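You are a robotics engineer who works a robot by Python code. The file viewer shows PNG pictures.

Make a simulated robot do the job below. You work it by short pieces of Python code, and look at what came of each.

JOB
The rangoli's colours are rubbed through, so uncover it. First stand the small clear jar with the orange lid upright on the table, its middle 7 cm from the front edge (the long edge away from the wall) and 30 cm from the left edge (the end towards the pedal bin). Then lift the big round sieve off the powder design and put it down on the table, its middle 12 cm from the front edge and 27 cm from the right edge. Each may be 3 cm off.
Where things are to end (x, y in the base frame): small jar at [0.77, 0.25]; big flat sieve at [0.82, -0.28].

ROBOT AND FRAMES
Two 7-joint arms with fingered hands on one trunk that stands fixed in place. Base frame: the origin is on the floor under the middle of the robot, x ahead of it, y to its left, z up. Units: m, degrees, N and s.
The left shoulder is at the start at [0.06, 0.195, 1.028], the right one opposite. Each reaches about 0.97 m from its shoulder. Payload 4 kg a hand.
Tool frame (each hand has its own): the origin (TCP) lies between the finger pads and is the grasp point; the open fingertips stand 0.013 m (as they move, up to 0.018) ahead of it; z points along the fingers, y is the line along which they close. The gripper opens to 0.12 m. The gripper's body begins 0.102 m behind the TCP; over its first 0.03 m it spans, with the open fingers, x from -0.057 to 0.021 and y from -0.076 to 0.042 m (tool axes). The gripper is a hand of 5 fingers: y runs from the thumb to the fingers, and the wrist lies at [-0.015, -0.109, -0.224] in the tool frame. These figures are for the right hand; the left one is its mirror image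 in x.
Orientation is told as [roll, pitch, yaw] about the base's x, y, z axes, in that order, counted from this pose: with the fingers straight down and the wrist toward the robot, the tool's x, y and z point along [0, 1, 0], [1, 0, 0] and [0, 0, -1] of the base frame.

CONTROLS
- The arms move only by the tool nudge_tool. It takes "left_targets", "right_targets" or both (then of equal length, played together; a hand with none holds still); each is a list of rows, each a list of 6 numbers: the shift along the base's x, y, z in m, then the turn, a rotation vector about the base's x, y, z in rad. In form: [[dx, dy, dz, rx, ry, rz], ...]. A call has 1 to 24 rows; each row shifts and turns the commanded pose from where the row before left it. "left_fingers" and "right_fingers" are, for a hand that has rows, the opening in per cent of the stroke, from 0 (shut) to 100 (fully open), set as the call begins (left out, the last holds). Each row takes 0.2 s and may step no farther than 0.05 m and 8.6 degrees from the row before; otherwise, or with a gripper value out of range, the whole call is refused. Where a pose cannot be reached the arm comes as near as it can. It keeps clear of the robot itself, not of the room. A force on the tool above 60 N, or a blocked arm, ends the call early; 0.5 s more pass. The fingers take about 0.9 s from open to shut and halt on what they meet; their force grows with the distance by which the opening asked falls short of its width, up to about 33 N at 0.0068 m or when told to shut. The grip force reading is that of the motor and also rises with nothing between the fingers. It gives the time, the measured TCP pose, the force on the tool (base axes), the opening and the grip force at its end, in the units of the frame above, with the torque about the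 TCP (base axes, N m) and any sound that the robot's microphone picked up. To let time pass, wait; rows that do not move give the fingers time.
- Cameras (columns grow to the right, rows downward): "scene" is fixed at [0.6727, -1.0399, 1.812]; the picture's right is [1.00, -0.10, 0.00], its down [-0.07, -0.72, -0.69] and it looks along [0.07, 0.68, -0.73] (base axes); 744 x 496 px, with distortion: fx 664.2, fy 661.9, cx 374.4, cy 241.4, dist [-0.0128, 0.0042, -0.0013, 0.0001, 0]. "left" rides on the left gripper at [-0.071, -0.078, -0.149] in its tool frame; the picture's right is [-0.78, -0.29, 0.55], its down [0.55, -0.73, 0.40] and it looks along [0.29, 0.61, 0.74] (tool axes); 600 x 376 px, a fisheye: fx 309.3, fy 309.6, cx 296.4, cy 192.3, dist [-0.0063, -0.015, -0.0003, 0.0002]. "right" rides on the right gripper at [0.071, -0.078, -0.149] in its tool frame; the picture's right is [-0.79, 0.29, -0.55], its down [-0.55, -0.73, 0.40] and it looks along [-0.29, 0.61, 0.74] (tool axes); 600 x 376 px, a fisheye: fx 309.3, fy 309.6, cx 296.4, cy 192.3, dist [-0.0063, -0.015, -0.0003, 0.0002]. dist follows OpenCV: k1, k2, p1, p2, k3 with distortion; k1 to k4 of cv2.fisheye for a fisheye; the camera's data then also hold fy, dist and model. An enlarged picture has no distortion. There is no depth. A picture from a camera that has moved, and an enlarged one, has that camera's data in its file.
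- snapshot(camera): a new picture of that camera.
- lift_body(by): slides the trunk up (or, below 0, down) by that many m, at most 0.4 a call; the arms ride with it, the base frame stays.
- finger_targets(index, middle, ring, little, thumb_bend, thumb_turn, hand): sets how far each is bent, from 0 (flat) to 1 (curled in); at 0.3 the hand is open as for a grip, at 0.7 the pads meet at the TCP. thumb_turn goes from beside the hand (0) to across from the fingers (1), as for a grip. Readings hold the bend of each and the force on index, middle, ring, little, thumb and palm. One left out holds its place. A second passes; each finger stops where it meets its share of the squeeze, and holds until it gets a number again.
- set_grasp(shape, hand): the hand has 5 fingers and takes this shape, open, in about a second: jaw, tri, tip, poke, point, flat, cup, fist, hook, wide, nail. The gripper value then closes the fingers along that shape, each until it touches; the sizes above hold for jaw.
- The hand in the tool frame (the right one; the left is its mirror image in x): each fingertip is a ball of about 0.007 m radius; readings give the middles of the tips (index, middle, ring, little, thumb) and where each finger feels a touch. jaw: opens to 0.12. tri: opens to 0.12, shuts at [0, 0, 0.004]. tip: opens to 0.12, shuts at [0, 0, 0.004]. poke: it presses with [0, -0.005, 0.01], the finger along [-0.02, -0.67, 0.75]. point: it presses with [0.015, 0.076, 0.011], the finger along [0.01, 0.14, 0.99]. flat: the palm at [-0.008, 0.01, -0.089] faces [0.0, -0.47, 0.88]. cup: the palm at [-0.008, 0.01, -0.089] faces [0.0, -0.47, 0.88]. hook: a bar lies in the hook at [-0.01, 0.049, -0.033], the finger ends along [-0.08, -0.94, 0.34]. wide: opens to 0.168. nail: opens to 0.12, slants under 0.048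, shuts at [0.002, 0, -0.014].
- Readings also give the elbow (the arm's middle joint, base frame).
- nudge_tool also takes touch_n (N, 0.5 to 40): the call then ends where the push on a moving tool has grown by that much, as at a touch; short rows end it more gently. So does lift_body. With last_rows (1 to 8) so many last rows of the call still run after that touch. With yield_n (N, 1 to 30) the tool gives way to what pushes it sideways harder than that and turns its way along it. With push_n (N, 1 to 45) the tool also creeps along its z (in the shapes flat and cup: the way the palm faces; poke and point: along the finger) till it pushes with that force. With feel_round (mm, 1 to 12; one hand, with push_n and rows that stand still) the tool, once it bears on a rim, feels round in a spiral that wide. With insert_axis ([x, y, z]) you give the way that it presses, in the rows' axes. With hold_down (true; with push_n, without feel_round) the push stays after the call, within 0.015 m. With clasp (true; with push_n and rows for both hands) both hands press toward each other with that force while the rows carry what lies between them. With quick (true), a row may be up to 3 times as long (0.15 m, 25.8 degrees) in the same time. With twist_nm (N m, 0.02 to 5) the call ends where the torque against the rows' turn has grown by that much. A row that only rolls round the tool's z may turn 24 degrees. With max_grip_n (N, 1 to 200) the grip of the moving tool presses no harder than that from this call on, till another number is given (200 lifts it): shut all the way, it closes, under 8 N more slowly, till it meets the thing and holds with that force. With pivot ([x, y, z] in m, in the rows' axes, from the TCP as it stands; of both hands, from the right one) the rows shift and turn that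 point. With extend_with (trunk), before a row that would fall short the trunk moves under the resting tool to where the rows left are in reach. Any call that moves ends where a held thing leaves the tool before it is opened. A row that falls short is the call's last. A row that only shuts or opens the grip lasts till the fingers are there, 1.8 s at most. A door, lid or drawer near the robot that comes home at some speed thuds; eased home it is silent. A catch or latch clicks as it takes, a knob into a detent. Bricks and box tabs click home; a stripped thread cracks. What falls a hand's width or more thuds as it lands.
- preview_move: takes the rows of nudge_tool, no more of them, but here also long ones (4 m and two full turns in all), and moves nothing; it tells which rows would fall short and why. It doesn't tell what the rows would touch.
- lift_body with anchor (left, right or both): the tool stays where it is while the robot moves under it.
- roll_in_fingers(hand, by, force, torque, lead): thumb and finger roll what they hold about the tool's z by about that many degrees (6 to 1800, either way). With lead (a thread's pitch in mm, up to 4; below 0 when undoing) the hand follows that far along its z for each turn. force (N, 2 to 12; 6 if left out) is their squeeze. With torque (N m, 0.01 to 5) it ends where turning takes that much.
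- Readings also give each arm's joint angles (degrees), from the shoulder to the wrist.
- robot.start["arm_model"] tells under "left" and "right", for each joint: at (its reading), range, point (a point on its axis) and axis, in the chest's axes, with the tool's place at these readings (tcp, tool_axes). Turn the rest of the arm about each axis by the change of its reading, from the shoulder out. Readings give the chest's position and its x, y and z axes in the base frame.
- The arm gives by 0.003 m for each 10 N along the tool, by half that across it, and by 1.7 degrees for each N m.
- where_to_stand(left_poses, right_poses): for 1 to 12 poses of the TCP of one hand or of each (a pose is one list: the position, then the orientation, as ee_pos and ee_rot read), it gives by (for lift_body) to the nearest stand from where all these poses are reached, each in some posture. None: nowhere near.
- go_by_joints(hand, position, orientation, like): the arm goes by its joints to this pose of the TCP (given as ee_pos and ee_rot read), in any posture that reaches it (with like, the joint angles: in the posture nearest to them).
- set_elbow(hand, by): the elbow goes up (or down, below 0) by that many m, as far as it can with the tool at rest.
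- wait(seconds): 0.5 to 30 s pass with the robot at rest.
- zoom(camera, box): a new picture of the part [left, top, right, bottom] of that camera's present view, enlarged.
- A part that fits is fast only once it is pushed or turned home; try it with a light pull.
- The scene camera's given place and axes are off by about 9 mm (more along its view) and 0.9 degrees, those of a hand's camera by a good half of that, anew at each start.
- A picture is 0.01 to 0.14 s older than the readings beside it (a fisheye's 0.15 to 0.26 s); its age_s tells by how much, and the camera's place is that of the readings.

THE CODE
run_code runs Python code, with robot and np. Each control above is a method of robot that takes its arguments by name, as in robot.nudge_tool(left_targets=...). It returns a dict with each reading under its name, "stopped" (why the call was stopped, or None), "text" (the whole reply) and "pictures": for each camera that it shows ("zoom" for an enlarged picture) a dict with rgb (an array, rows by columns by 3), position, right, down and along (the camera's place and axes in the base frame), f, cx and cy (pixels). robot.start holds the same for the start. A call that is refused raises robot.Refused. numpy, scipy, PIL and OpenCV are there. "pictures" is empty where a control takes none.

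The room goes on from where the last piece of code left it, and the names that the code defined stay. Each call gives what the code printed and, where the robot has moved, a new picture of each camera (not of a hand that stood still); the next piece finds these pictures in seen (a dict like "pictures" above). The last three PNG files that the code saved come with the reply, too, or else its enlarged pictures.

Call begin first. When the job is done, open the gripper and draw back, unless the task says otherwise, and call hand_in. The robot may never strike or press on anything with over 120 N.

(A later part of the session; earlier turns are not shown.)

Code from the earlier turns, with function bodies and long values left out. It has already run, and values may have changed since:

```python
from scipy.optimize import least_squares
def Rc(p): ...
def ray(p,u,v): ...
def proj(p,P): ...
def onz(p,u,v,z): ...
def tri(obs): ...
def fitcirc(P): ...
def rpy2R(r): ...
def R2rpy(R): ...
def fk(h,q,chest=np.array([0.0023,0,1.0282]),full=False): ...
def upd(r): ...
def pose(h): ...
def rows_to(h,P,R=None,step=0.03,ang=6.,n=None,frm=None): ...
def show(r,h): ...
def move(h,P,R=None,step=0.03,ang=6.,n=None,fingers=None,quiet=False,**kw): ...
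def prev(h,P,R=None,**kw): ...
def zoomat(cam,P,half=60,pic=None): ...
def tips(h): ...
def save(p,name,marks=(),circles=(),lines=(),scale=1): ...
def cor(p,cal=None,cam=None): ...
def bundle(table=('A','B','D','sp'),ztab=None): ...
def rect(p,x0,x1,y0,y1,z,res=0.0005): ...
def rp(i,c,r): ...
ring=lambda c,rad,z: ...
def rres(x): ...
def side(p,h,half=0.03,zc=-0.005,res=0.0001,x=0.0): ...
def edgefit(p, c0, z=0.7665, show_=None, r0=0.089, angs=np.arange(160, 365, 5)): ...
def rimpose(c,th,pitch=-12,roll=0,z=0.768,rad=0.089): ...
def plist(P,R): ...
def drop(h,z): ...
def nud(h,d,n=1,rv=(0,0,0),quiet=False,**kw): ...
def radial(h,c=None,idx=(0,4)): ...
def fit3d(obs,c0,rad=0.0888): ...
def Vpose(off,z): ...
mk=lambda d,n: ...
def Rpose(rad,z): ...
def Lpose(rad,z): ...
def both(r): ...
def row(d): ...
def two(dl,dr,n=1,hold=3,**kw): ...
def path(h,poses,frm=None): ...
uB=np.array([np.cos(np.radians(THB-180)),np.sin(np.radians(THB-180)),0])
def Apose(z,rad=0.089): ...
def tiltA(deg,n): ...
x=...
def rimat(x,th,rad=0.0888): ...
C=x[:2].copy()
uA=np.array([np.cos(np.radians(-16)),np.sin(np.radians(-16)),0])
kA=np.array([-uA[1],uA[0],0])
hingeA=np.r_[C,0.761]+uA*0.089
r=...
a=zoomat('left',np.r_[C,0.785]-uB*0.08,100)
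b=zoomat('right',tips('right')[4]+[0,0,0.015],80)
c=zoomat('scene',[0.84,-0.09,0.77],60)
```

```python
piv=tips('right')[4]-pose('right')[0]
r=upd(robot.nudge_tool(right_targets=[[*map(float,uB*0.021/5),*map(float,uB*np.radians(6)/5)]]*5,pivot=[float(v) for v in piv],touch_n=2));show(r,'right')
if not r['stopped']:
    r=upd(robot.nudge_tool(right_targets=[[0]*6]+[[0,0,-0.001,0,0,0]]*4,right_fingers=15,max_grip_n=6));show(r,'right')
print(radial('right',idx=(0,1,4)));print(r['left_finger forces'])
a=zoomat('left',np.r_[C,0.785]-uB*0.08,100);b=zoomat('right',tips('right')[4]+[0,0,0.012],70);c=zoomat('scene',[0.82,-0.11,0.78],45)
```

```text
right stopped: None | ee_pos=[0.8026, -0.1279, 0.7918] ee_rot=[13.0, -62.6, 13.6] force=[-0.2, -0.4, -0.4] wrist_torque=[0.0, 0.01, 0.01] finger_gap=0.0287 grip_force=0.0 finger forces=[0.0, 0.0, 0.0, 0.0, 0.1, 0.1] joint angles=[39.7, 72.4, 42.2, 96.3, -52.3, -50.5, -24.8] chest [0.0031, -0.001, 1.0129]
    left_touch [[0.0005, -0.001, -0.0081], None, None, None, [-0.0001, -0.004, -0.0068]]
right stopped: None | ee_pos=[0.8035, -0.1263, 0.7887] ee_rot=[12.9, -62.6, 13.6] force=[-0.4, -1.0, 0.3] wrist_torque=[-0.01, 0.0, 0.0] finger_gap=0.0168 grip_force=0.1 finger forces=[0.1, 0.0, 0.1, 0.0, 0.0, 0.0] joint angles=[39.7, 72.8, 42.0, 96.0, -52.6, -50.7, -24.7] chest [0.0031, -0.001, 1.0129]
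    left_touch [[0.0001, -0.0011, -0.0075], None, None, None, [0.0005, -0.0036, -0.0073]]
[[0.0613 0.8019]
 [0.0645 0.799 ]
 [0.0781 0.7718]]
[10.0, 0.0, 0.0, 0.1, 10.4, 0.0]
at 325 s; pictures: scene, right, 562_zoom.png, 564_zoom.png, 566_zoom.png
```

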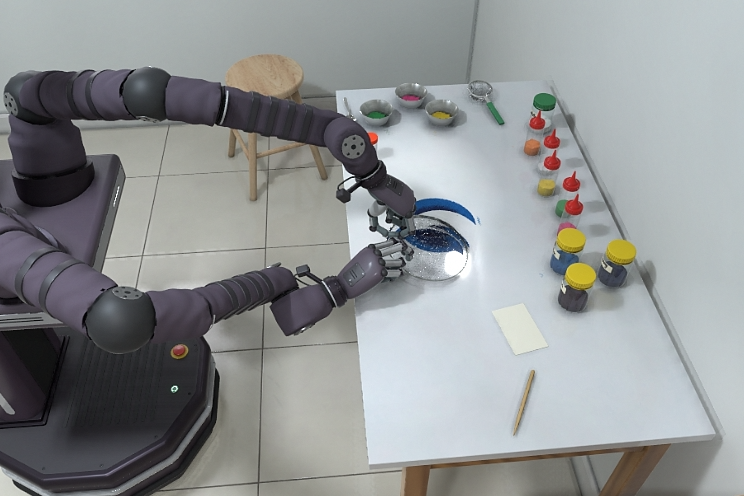

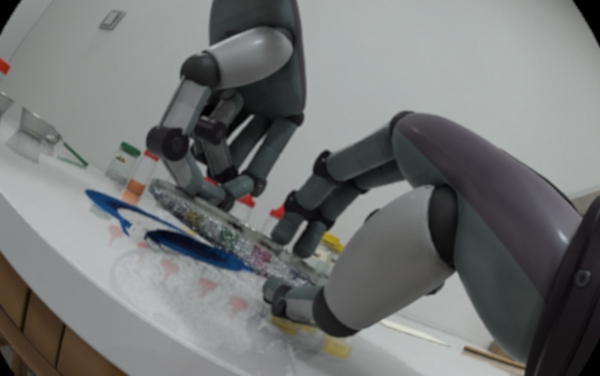

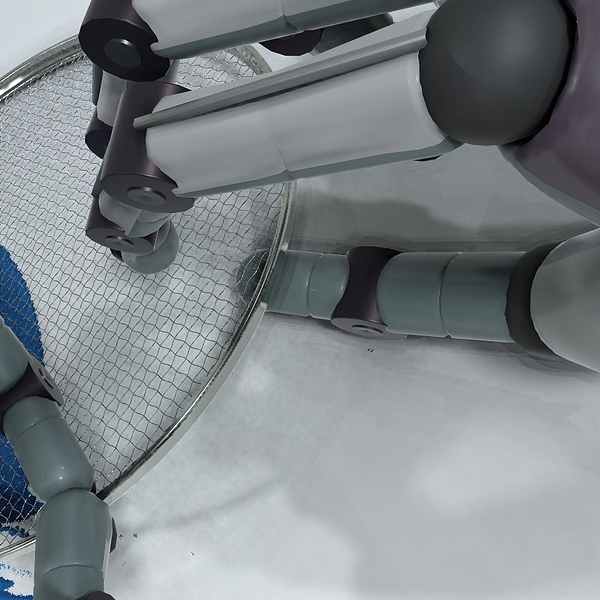

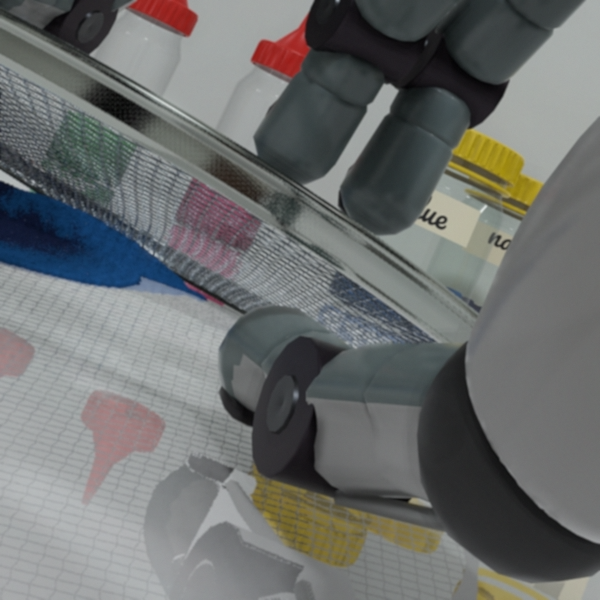

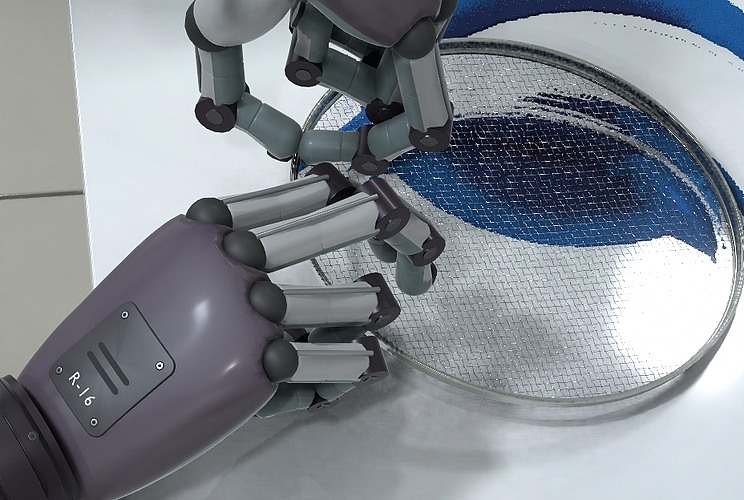

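```python
r=upd(robot.nudge_tool(right_targets=[[0]*6]*6,right_fingers=0,max_grip_n=6));show(r,'right');print(r['right_fingertips'],r['left_finger forces'],r.get('right_mean force'))
if r['right_finger forces'][4]>2:
    r=upd(robot.nudge_tool(left_targets=[[0]*6]*3,left_fingers=12));show(r,'left');show(r,'right')
    r=nud('left',[-0.002,0.004,0.03],n=5)
    r=nud('left',[-0.02,0.05,0.03],n=4)
show(r,'right');print(radial('right',idx=(0,1,4)))
a=zoomat('left',np.r_[C,0.78],130);b=zoomat('right',tips('right')[4]+[0,0,0.008],70);c=zoomat('scene',[0.84,-0.09,0.77],60)
```

```text
right stopped: None | ee_pos=[0.8034, -0.1261, 0.7886] ee_rot=[13.1, -62.6, 13.5] force=[0.5, 0.6, 0.6] wrist_torque=[0.02, 0.0, -0.04] finger_gap=0.0001 grip_force=5.3 finger forces=[4.8, 2.4, 0.0, 0.0, 6.1, 0.0] joint angles=[39.7, 72.9, 42.0, 96.0, -52.7, -50.8, -24.7] chest [0.0031, -0.0009, 1.0129]
    left_touch [[0.0015, -0.001, -0.0082], None, None, None, [-0.0001, -0.0025, -0.008]]
    right_touch [[0.0088, 0.0019, 0.007], [-0.0057, 0.0019, 0.0087], None, None, [-0.0001, -0.0013, 0.0022]]
[[0.0089, 0.0052, 0.0041], [-0.0094, 0.0067, 0.0037], [-0.0238, -0.0073, -0.077], [-0.0377, -0.0075, -0.0844], [0.0004, -0.0066, 0.0041]] [4.1, 0.1, 0.1, 0.0, 5.0, 0.0] [0.05, -0.08, 0.36]
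left stopped: None | ee_pos=[0.784, -0.063, 0.7917] ee_rot=[1.1, 5.5, -19.0] force=[-0.2, -1.3, -0.1] wrist_torque=[-0.04, 0.01, -0.02] finger_gap=0.0141 grip_force=0.1 finger forces=[0.0, 0.0, 0.0, 0.1, 0.1, 0.0] joint angles=[-39.8, 80.1, -61.3, 61.3, -114.5, -39.1, 140.9] chest [0.0031, -0.001, 1.0129]
    right_touch [[0.0092, 0.0005, 0.0058], [-0.0095, 0.0019, 0.0069], None, None, [0.0012, -0.0011, 0.0012]]
right stopped: None | ee_pos=[0.8033, -0.1261, 0.7884] ee_rot=[12.9, -62.6, 13.6] force=[-0.4, 0.2, -0.2] wrist_torque=[-0.01, -0.04, 0.0] finger_gap=0.0001 grip_force=6.0 finger forces=[2.9, 3.2, 0.0, 0.0, 6.0, 0.0] joint angles=[39.7, 72.9, 42.0, 96.0, -52.7, -50.8, -24.8] chest [0.0031, -0.001, 1.0129]
    right_touch [[0.0092, 0.0005, 0.0058], [-0.0095, 0.0019, 0.0069], None, None, [0.0012, -0.0011, 0.0012]]
left stopped: None | ee_pos=[0.7826, -0.0572, 0.8214] ee_rot=[0.9, 5.5, -18.9] force=[-0.2, 0.0, -0.8] wrist_torque=[0.03, 0.01, -0.01] finger_gap=0.0142 grip_force=0.0 finger forces=[0.0, 0.1, 0.0, 0.0, 0.0, 0.1] joint angles=[-41.0, 77.9, -63.1, 61.9, -115.5, -41.7, 141.7] chest [0.0031, -0.0009, 1.0129]
    right_touch [[0.009, 0.0006, 0.0063], [-0.0083, 0.0019, 0.0071], None, None, [0.0006, -0.0006, 0.0021]]
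left stopped: None | ee_pos=[0.7638, -0.0071, 0.8503] ee_rot=[0.9, 5.4, -18.9] force=[-1.0, -0.4, 1.1] wrist_torque=[-0.03, 0.02, -0.01] finger_gap=0.0142 grip_force=0.1 finger forces=[0.0, 0.0, 0.0, 0.0, 0.0, 0.0] joint angles=[-42.9, 68.9, -60.9, 74.2, -116.1, -38.8, 132.5] chest [0.0035, -0.0016, 1.0155]
    right_touch [[0.0082, 0.001, 0.0061], [-0.0092, 0.0017, 0.0066], None, None, [0.0011, 0.0, 0.0021]]
right stopped: None | ee_pos=[0.8033, -0.1262, 0.7882] ee_rot=[13.0, -62.6, 13.6] force=[-0.7, 0.5, 0.2] wrist_torque=[0.03, -0.01, -0.02] finger_gap=0.0001 grip_force=6.5 finger forces=[3.1, 2.6, 0.0, 0.0, 5.9, 0.0] joint angles=[39.7, 73.1, 41.9, 95.9, -52.9, -50.8, -24.7] chest [0.0035, -0.0016, 1.0155]
    right_touch [[0.0082, 0.001, 0.0061], [-0.0092, 0.0017, 0.0066], None, None, [0.0011, 0.0, 0.0021]]
[[0.0671 0.7919]
 [0.0697 0.7922]
 [0.0741 0.7803]]
at 331 s; pictures: scene, right, left, 573_zoom.png, 575_zoom.png, 577_zoom.png
```

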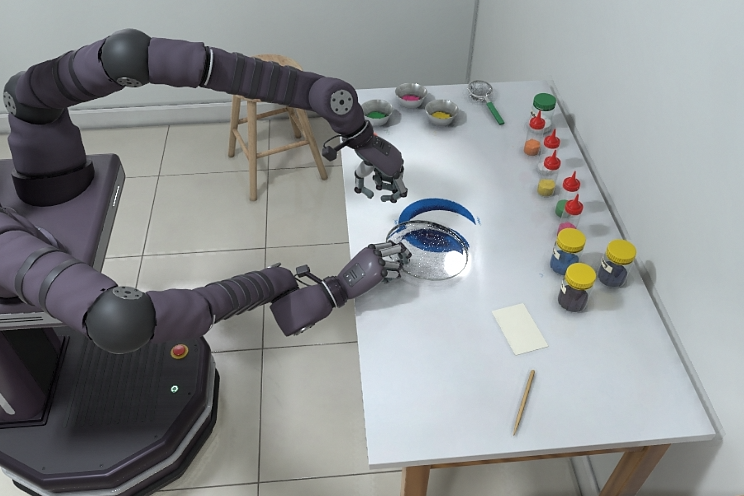

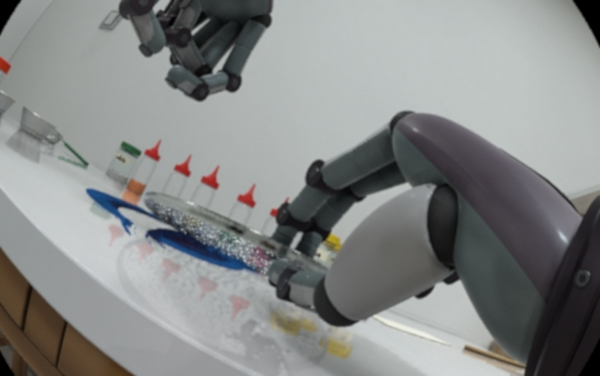

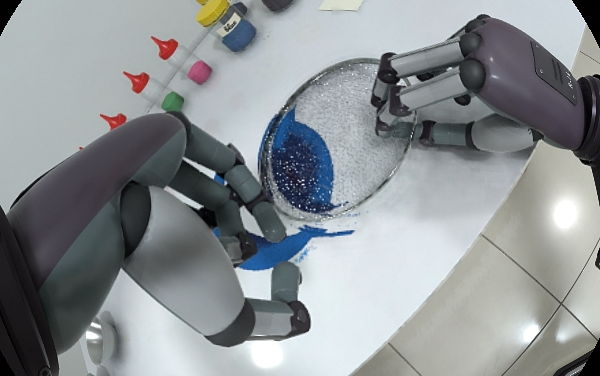

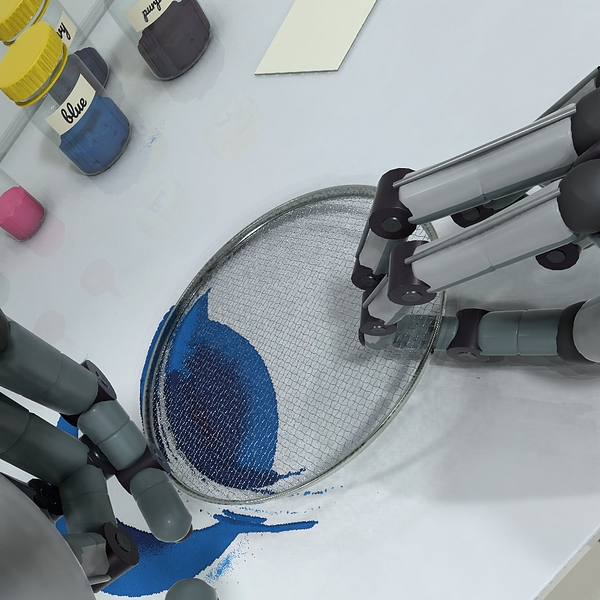

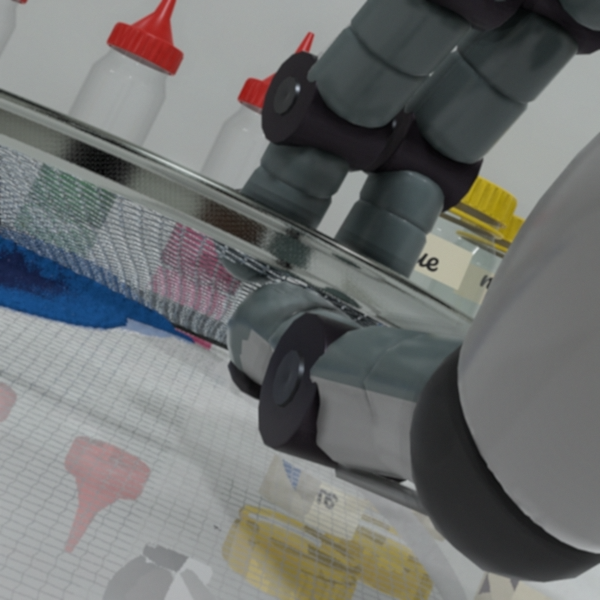

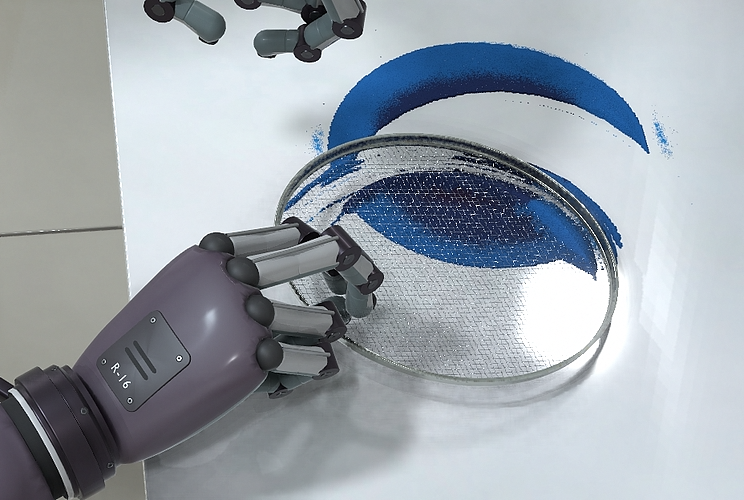

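```python
r=move('left',[0.74,0.06,0.88],[0,-5,-15],step=0.012,ang=3,quiet=True)
kB=np.array([-uB[1],uB[0],0])
r=upd(robot.nudge_tool(right_targets=[[0]*6]*2,right_fingers=0,max_grip_n=10))
n=10;hs=np.linspace(0.025,0.062,n+1);ds=np.sqrt(0.16**2-hs**2)
rows=[[*map(float,uB*(ds[i]-ds[i+1])+[0,0,hs[i+1]-hs[i]]),*map(float,-kB*np.radians(15)/n)] for i in range(n)]
r=upd(robot.nudge_tool(right_targets=rows,touch_n=4));show(r,'right');print(r['right_fingertips'])
a=zoomat('left',np.r_[C,0.78],100);c=zoomat('scene',[0.83,-0.10,0.78],75)
```

```text
right stopped: None | ee_pos=[0.8125, -0.1226, 0.8252] ee_rot=[25.2, -76.8, 2.0] force=[-0.3, 0.3, -0.1] wrist_torque=[-0.01, 0.05, 0.0] finger_gap=0.0001 grip_force=10.1 finger forces=[4.7, 3.6, 0.1, 0.0, 8.8, 0.0] joint angles=[39.9, 79.3, 43.2, 90.8, -65.3, -62.2, -20.1] chest [0.003, -0.0002, 1.0133]
    right_touch [[0.0082, 0.001, 0.0042], [-0.0094, 0.0017, 0.0039], None, None, [0.0012, 0.0007, 0.0047]]
[[0.0077, 0.0065, 0.0053], [-0.0087, 0.0059, 0.0058], [-0.0247, -0.0063, -0.0795], [-0.0377, -0.0075, -0.0844], [0.0002, -0.0056, 0.003]]
at 336 s; pictures: scene, right, left, 583_zoom.png, 585_zoom.png
```

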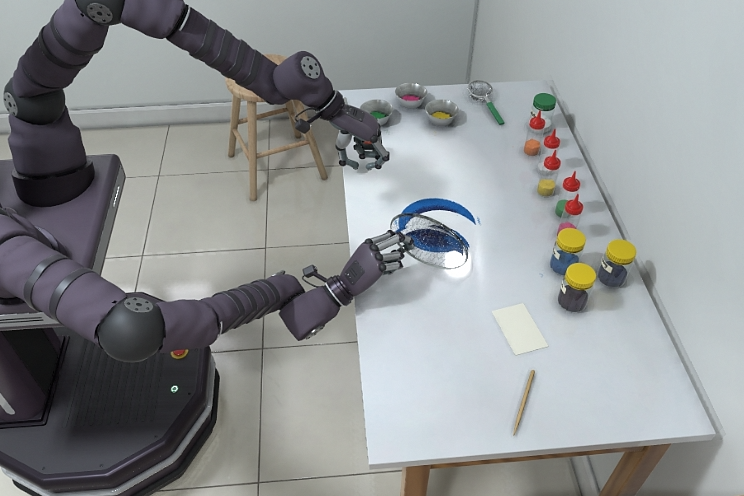

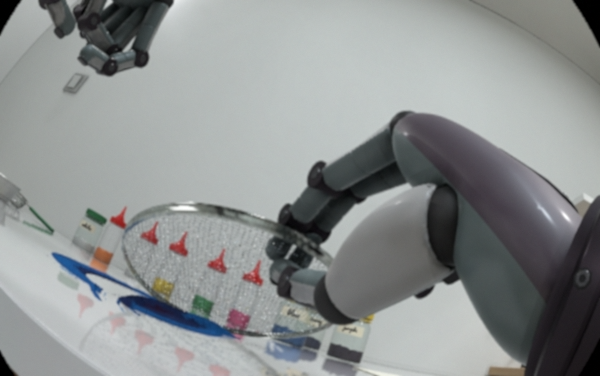

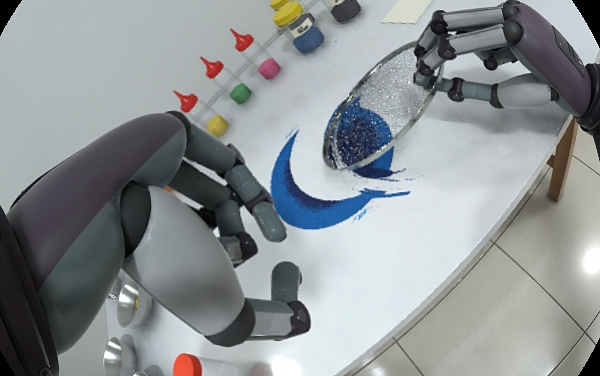

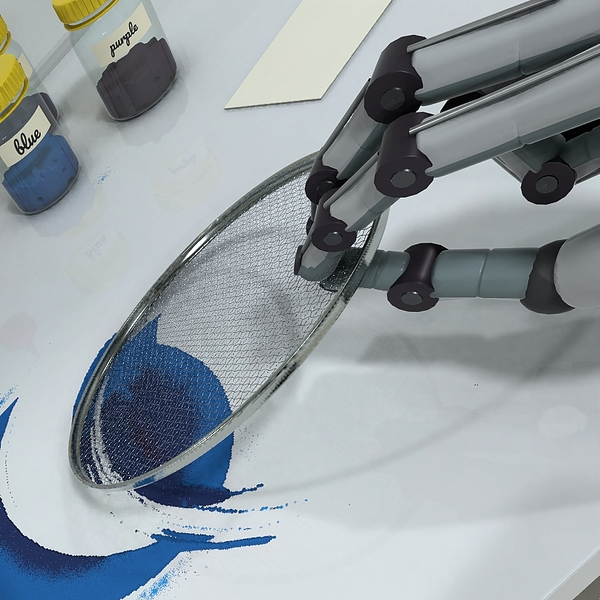

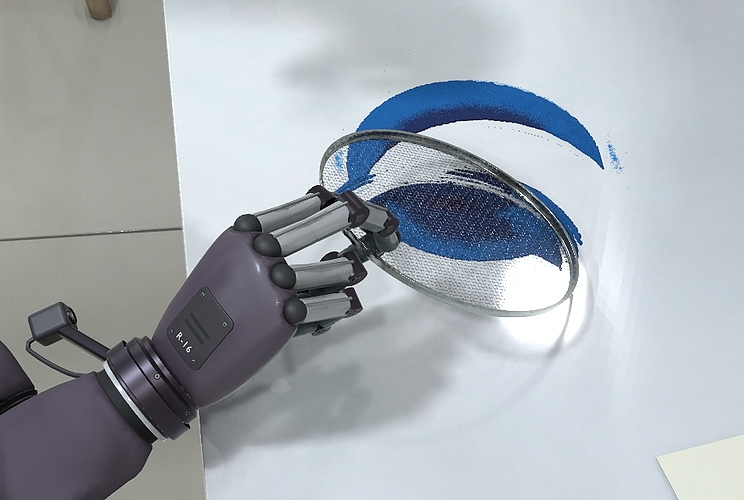

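```python
r=upd(robot.nudge_tool(right_targets=[[0]*6]*4,right_fingers=0,max_grip_n=28));show(r,'right')
n=6
r=upd(robot.nudge_tool(right_targets=[[0,0,0.03/n,*map(float,-kB*np.radians(12)/n)]]*n+[[0]*6]*3));show(r,'right');print(r['right_fingertips'],r.get('right_mean force'))
a=zoomat('left',np.r_[C,0.81],110);b=zoomat('right',np.r_[C,0.80],130);c=zoomat('scene',[0.83,-0.10,0.80],75)
```

```text
right stopped: None | ee_pos=[0.8124, -0.1224, 0.8252] ee_rot=[25.0, -76.9, 2.2] force=[0.8, -0.5, -0.8] wrist_torque=[0.0, 0.01, -0.02] finger_gap=0.0001 grip_force=27.6 finger forces=[11.4, 13.7, 0.1, 0.0, 25.7, 0.0] joint angles=[39.9, 79.3, 43.1, 90.8, -65.4, -62.3, -20.1] chest [0.003, -0.0002, 1.0133]
    right_touch [[0.0078, -0.0006, 0.0018], [-0.0078, 0.0033, 0.0041], None, None, [-0.0003, -0.0002, 0.0042]]
right stopped: None | ee_pos=[0.8124, -0.1227, 0.8549] ee_rot=[93.8, -84.8, -66.0] force=[0.0, -1.0, 0.0] wrist_torque=[-0.02, 0.01, -0.01] finger_gap=0.0001 grip_force=28.1 finger forces=[13.4, 13.4, 0.1, 0.1, 27.0, 0.0] joint angles=[38.8, 84.5, 43.7, 84.5, -74.1, -72.3, -16.1] chest [0.003, -0.0002, 1.0133]
    right_touch [[0.0085, 0.0009, 0.0039], [-0.0074, 0.0017, 0.0044], None, None, [0.0015, -0.0001, 0.0036]]
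[[0.0094, 0.0044, 0.0051], [-0.0055, 0.0055, 0.0053], [-0.0235, -0.0057, -0.0803], [-0.0377, -0.0075, -0.0844], [0.0013, -0.0042, 0.0033]] [-0.17, 0.0, -0.35]
at 339 s; pictures: scene, right, 590_zoom.png, 592_zoom.png, 594_zoom.png
```

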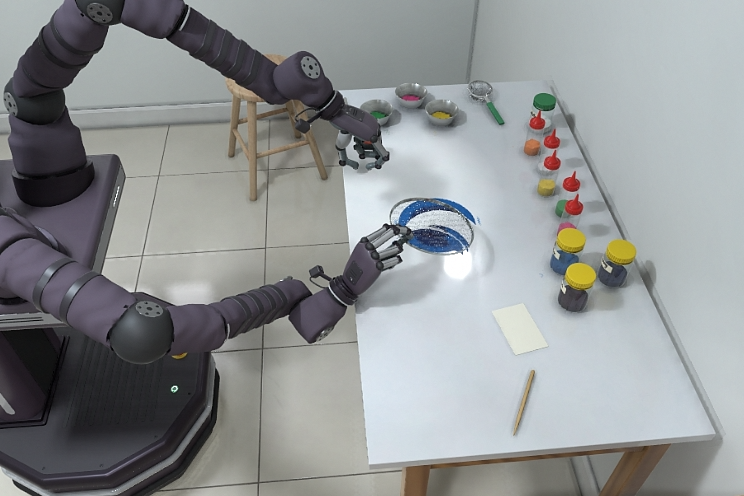

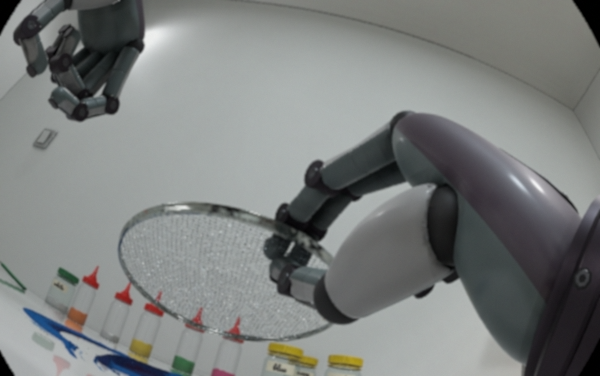

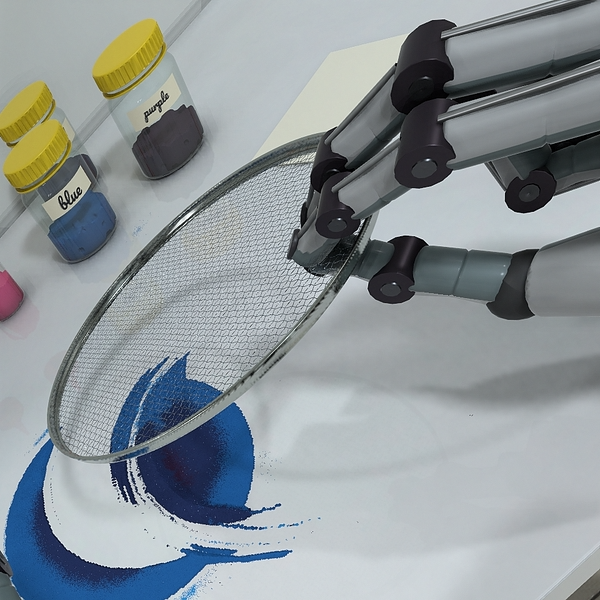

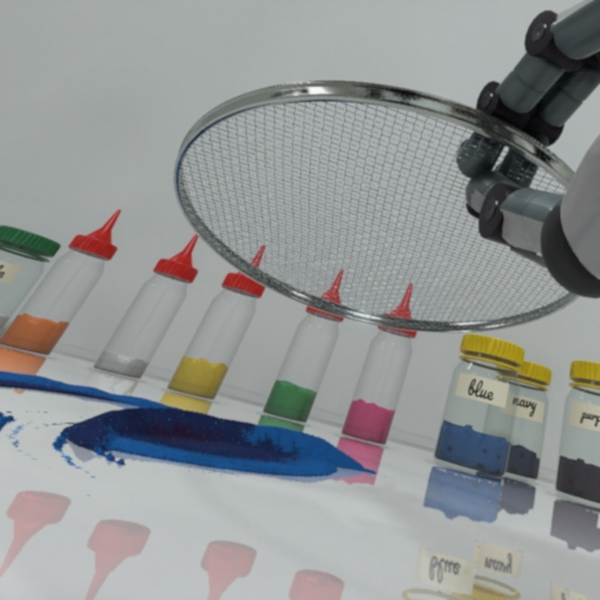

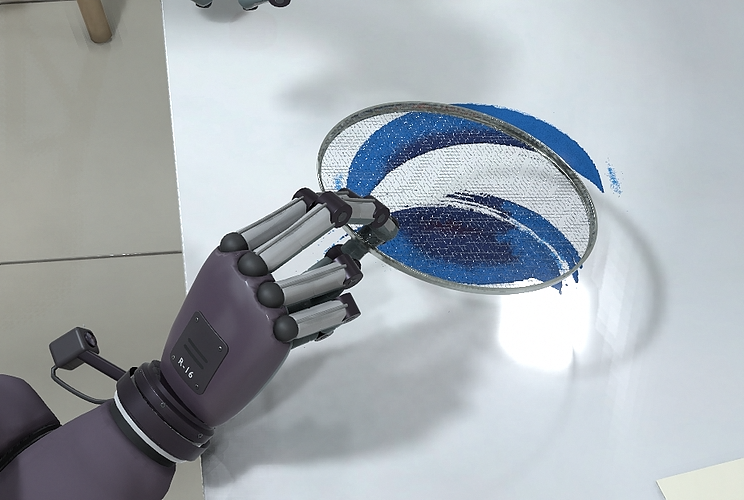

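```python
P,R=pose('right')
r=move('right',[0.770,-0.313,P[2]],R,step=0.014);print(r['right_fingertips'],r['right_elbow'])
b=zoomat('right',[0.83,-0.275,0.83],130);c=zoomat('scene',[0.82,-0.28,0.82],75);a=zoomat('left',[0.83,-0.275,0.83],90)
```

```text
right stopped: None | ee_pos=[0.7683, -0.3127, 0.853] ee_rot=[94.1, -84.7, -66.2] force=[-0.3, 0.0, 0.5] wrist_torque=[0.03, 0.01, -0.01] finger_gap=0.0001 grip_force=27.9 finger forces=[0.1, 15.7, 0.1, 0.1, 15.7, 0.0] joint angles=[53.6, 76.0, 38.6, 84.1, -83.6, -77.1, 2.1] chest [0.0035, -0.0015, 1.0106]
    right_touch [None, [-0.0122, 0.0041, 0.0047], None, None, [-0.0153, 0.0113, -0.0018]]
[[0.0054, -0.01, -0.0029], [-0.009, 0.0053, 0.0049], [-0.0235, -0.0057, -0.0803], [-0.0377, -0.0075, -0.0844], [-0.0182, 0.0101, -0.0043]] [0.2859, -0.4635, 0.9738]
at 343 s; pictures: scene, right, 598_zoom.png, 600_zoom.png, 602_zoom.png
```

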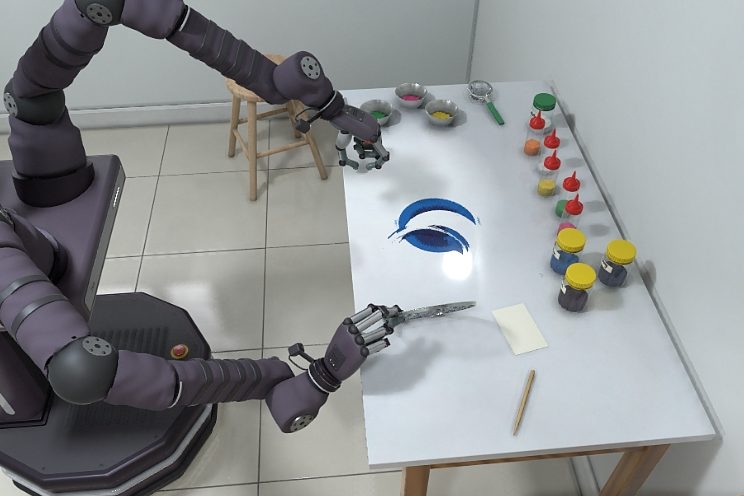

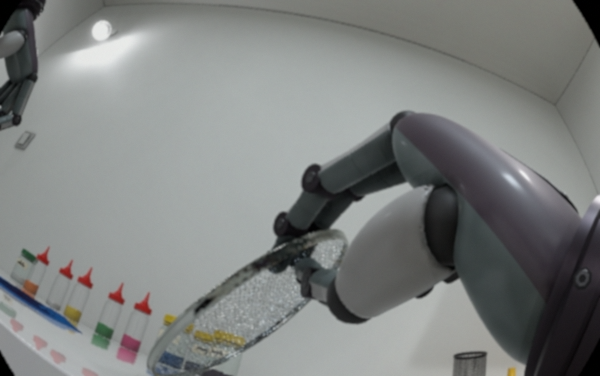

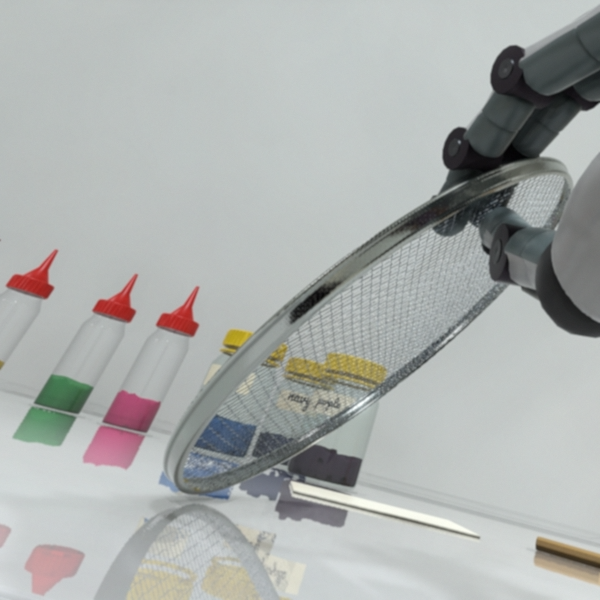

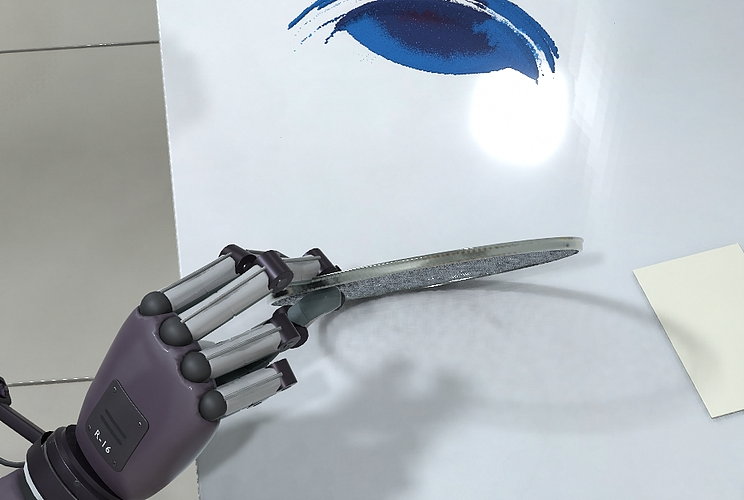

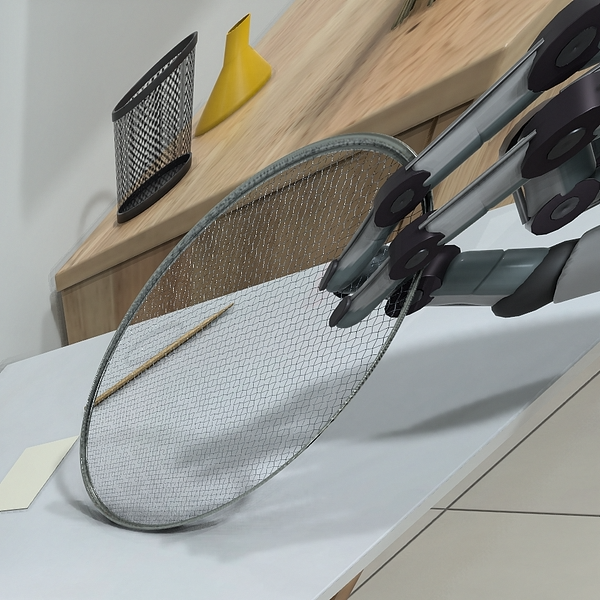

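```python
def fitN(obs,c0,n0,rad=0.0888):
    def frame(x):
        n=np.array([x[3],x[4],1.]);n/=np.linalg.norm(n)
        e1=np.cross([0,1,0],n);e1/=np.linalg.norm(e1);return n,e1,np.cross(n,e1)
    tt=np.linspace(0,2*np.pi,1440)[:,None]
    rays=[ray(cor(p),u,v) for p,pts in obs for u,v in pts]
    def res(x):
        n,e1,e2=frame(x);W=x[:3]+rad*(np.cos(tt)*e1+np.sin(tt)*e2)
        return np.array([np.linalg.norm(np.cross(W-o,d),axis=1).min() for o,d in rays])
    s=least_squares(res,np.r_[c0,n0],x_scale=[.001,.001,.001,.01,.01]);x=s.x
    n,e1,e2=frame(x);W=x[:3]+rad*(np.cos(tt)*e1+np.sin(tt)*e2)
    lo=W[W[:,2].argmin()]
    print('centre',x[:3],'normal',n,'tilt',np.degrees(np.arccos(n[2])),'low',lo,'high',W[W[:,2].argmax()],'rms',np.sqrt((s.fun**2).mean()))
    return x[:3],n,lo
cS,nS,lo=fitN([(a,[(360,135),(310,146),(250,180),(190,235),(135,305),(98,375),(83,440),(90,490),(120,521),(160,528),(210,513),(270,474),(330,415),(385,345),(410,158)]),
(b,[(170,458),(184,422),(219,365),(284,299),(353,249),(424,210),(492,178),(545,164),(220,485),(290,455),(360,406),(430,348),(500,286)]),
(c,[(290,289),(380,266),(470,250),(560,242),(580,245)])],[0.83,-0.28,0.83],[0.1,1.0])
print(tips('right')[[0,1,4]],[(float((t_-cS)@nS),float(np.linalg.norm(np.cross(t_-cS,nS)))) for t_ in tips('right')[[0,1,4]]])
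```

```text
centre [ 0.8333 -0.2976  0.8354] normal [0.0259 0.7523 0.6584] tilt 48.82451969639548 low [ 0.8352 -0.2392  0.7685] high [ 0.8311 -0.356   0.9022] rms 0.0037500739261158733
[[ 0.7628 -0.3085  0.8435]
 [ 0.777  -0.3188  0.8575]
 [ 0.7734 -0.3316  0.8614]] [(-0.0046024513411966825, 0.07156348752659782), (-0.0028047572897593647, 0.06396771428911661), (-0.009981950865053713, 0.07292126991372462)]
at 343 s; pictures: none, as the robot has not moved
```

```python
r=nud('right',[-0.004,0.02,0.001],n=4)
r=nud('right',[0,-0.004,-0.014],n=7,touch_n=4);print(r['right_fingertips'])
b=zoomat('right',[0.83,-0.275,0.82],130);c=zoomat('scene',[0.82,-0.28,0.81],70);a=zoomat('left',[0.83,-0.275,0.82],90)
```

```text
right stopped: None | ee_pos=[0.7651, -0.2931, 0.8558] ee_rot=[93.8, -84.6, -66.0] force=[0.6, 0.3, -1.5] wrist_torque=[0.01, 0.02, 0.04] finger_gap=0.0001 grip_force=28.8 finger forces=[3.1, 4.4, 0.0, 0.0, 7.9, 0.0] joint angles=[53.2, 75.7, 39.1, 87.1, -82.4, -76.9, -1.0] chest [0.0035, -0.0015, 1.0106]
    right_touch [[0.007, -0.0006, 0.0028], [-0.0086, 0.002, 0.0049], None, None, [-0.0017, -0.0026, 0.0063]]
right stopped: stopped in row 7 (right hand): the force on the tool changed by as much as was asked; the commanded pose now lies on the row's line, as far along as the tool got | ee_pos=[0.7658, -0.2977, 0.845] ee_rot=[94.8, -84.6, -66.9] force=[-0.3, -0.1, 2.5] wrist_torque=[0.26, -0.08, 0.04] finger_gap=0.0001 grip_force=28.0 finger forces=[6.9, 17.2, 0.0, 0.1, 22.3, 0.1] joint angles=[52.9, 77.1, 38.2, 85.0, -83.3, -77.7, 0.1] chest [0.0033, -0.0014, 1.0106]
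    right_touch [[0.0035, -0.0086, 0.0006], [-0.0108, 0.0066, 0.007], None, None, [-0.0136, 0.0102, 0.0003]]
[[0.0068, -0.0058, 0.0027], [-0.0086, 0.0089, 0.0085], [-0.0243, -0.0066, -0.0776], [-0.0379, -0.007, -0.0836], [-0.0156, 0.0079, -0.0012]]
at 346 s; pictures: scene, right, 607_zoom.png, 609_zoom.png, 611_zoom.png
```

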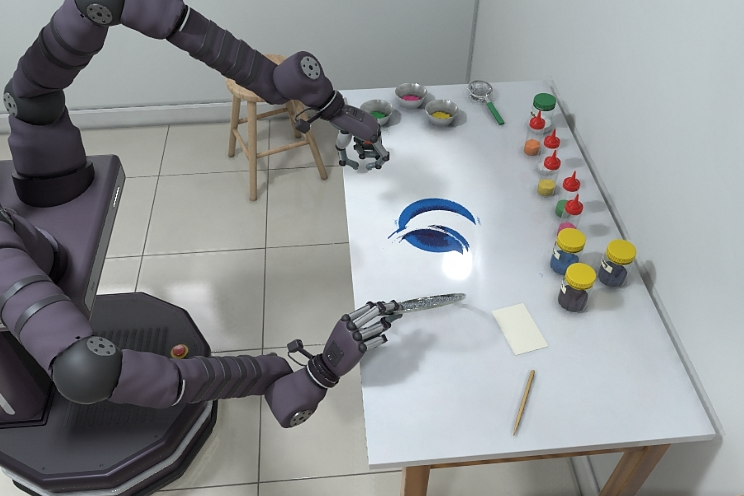

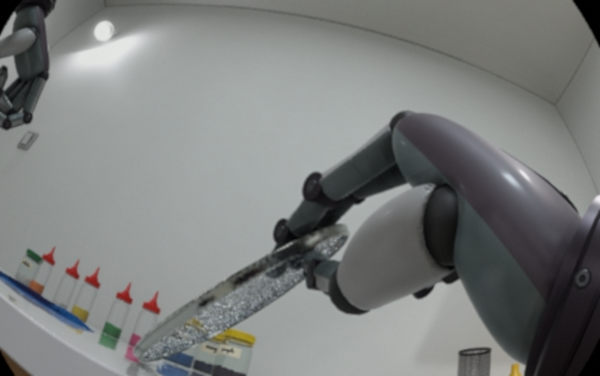

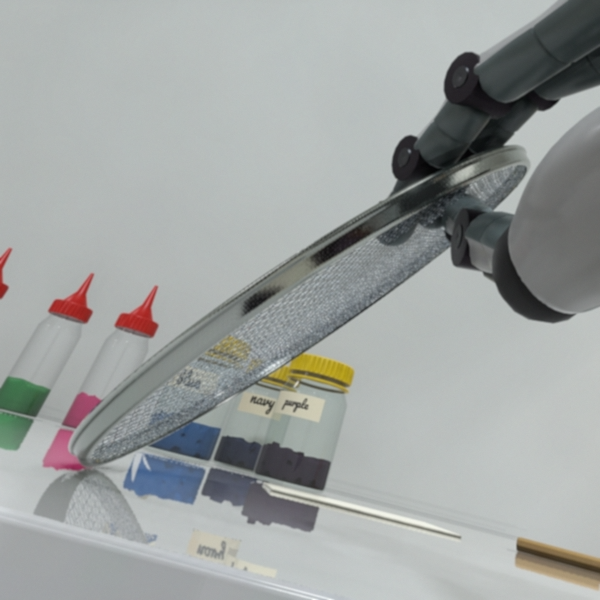

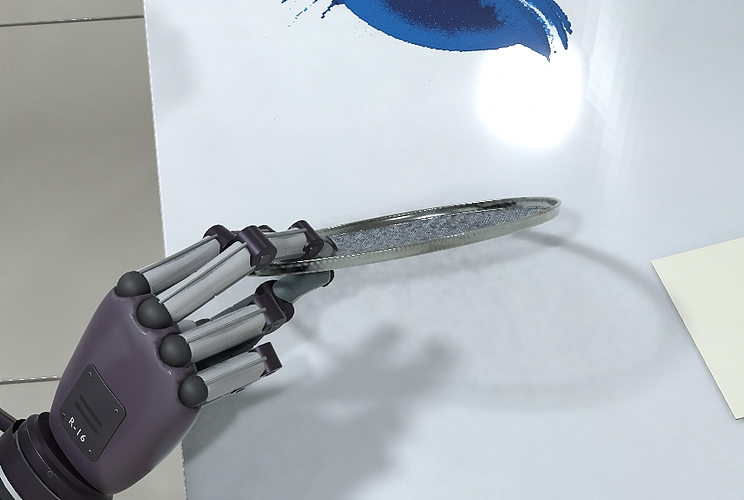

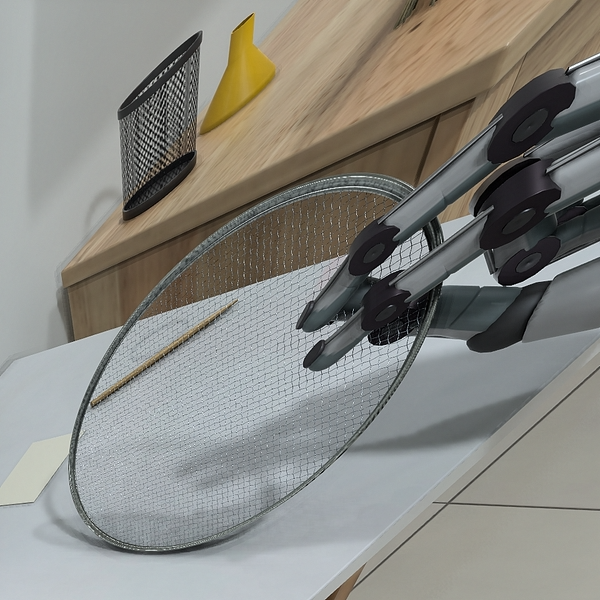

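```python
r=upd(robot.nudge_tool(right_targets=[[0]*6]*6,right_fingers=0,max_grip_n=7));show(r,'right');print(r['right_fingertips'],r.get('right_mean force'))
r=upd(robot.wait(seconds=1));show(r,'right');print(r['right_fingertips'],r.get('right_mean force'))
b=zoomat('right',[0.83,-0.275,0.82],130);c=zoomat('scene',[0.82,-0.28,0.81],70);a=zoomat('left',[0.83,-0.275,0.82],90)
```

```text
right stopped: None | ee_pos=[0.7657, -0.2976, 0.8446] ee_rot=[92.1, -85.0, -64.4] force=[-0.5, -0.5, 1.3] wrist_torque=[0.07, -0.04, -0.05] finger_gap=0.0001 grip_force=7.3 finger forces=[2.8, 8.6, 0.0, 0.0, 11.0, 0.0] joint angles=[53.0, 76.9, 38.1, 85.2, -83.2, -77.5, -0.3] chest [0.0034, -0.0016, 1.0106]
    right_touch [[0.0045, -0.007, 0.0021], [-0.0102, 0.0061, 0.0072], None, None, [-0.0115, 0.0063, 0.002]]
[[0.0073, -0.0033, 0.0037], [-0.0063, 0.0094, 0.0089], [-0.0243, -0.0066, -0.0776], [-0.0379, -0.007, -0.0836], [-0.0136, 0.0041, 0.001]] [-0.14, 0.05, 1.61]
right stopped: None | ee_pos=[0.7657, -0.2976, 0.8446] ee_rot=[92.0, -85.0, -64.4] force=[-0.6, 0.1, 1.3] wrist_torque=[0.06, -0.04, -0.01] finger_gap=0.0001 grip_force=7.0 finger forces=[2.7, 8.4, 0.0, 0.0, 10.9, 0.1] joint angles=[53.0, 76.9, 38.1, 85.2, -83.2, -77.5, -0.3] chest [0.0034, -0.0015, 1.0106]
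    right_touch [[0.004, -0.0072, 0.0017], [-0.0097, 0.0057, 0.0069], None, None, [-0.0104, 0.0068, 0.002]]
[[0.0073, -0.0033, 0.0037], [-0.0063, 0.0094, 0.0089], [-0.0243, -0.0066, -0.0776], [-0.0379, -0.007, -0.0836], [-0.0136, 0.0041, 0.001]] [-0.26, -0.08, 0.97]
at 349 s; pictures: scene, 616_zoom.png, 618_zoom.png, 620_zoom.png
```

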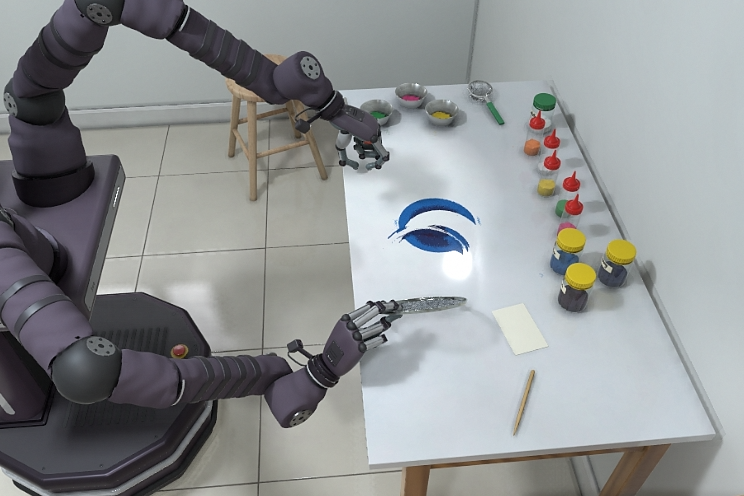

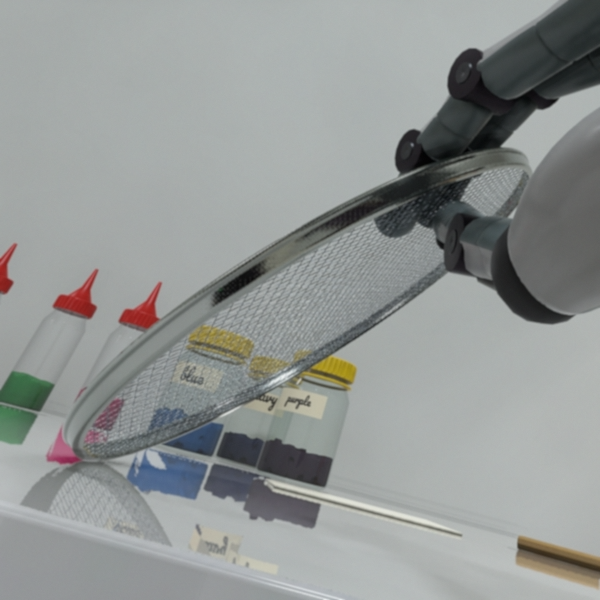

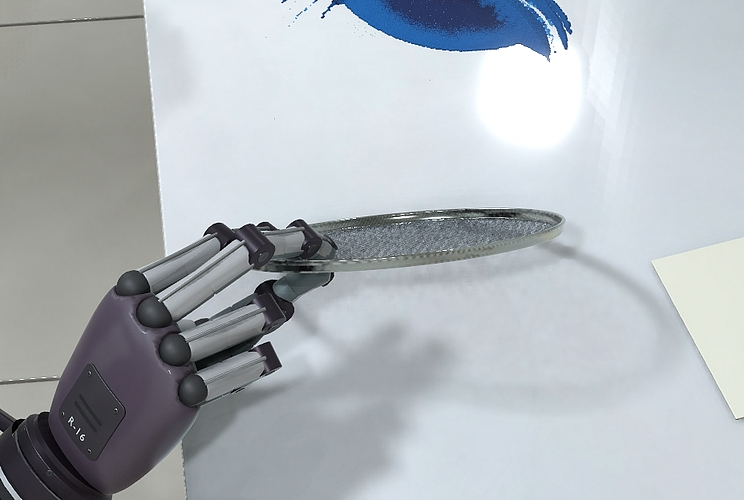

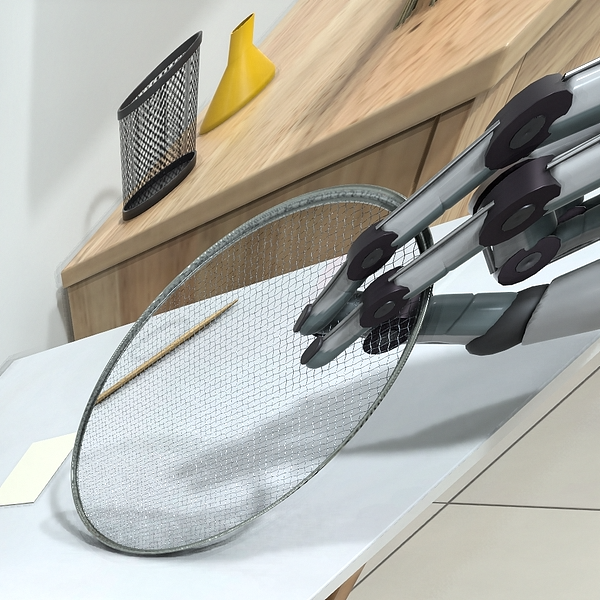

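```python
n=10
r=upd(robot.nudge_tool(right_targets=[[-0.009/n,-0.013/n,-0.028/n,*map(float,kB*np.radians(11)/n)]]*n,touch_n=6));show(r,'right');print(r['right_fingertips'])
b=zoomat('right',[0.83,-0.275,0.80],130);c=zoomat('scene',[0.82,-0.28,0.79],70);a=zoomat('left',[0.83,-0.275,0.80],90)
```

```text
right stopped: None | ee_pos=[0.7576, -0.3099, 0.8156] ee_rot=[27.6, -77.8, -0.7] force=[0.3, 0.3, 0.6] wrist_torque=[0.09, -0.06, -0.01] finger_gap=0.0001 grip_force=7.1 finger forces=[3.2, 7.7, 0.0, 0.0, 10.5, 0.0] joint angles=[54.7, 71.1, 35.5, 91.2, -79.5, -69.7, -0.8] chest [0.0034, -0.0016, 1.0106]
    right_touch [[0.0055, -0.007, 0.0043], [-0.0101, 0.0048, 0.0083], None, None, [-0.0094, 0.0036, 0.0025]]
[[0.0092, 0.0, 0.0038], [-0.0082, 0.0087, 0.0092], [-0.0243, -0.0066, -0.0776], [-0.0379, -0.007, -0.0836], [-0.012, -0.0007, 0.0039]]
at 351 s; pictures: scene, right, 624_zoom.png, 626_zoom.png, 628_zoom.png
```

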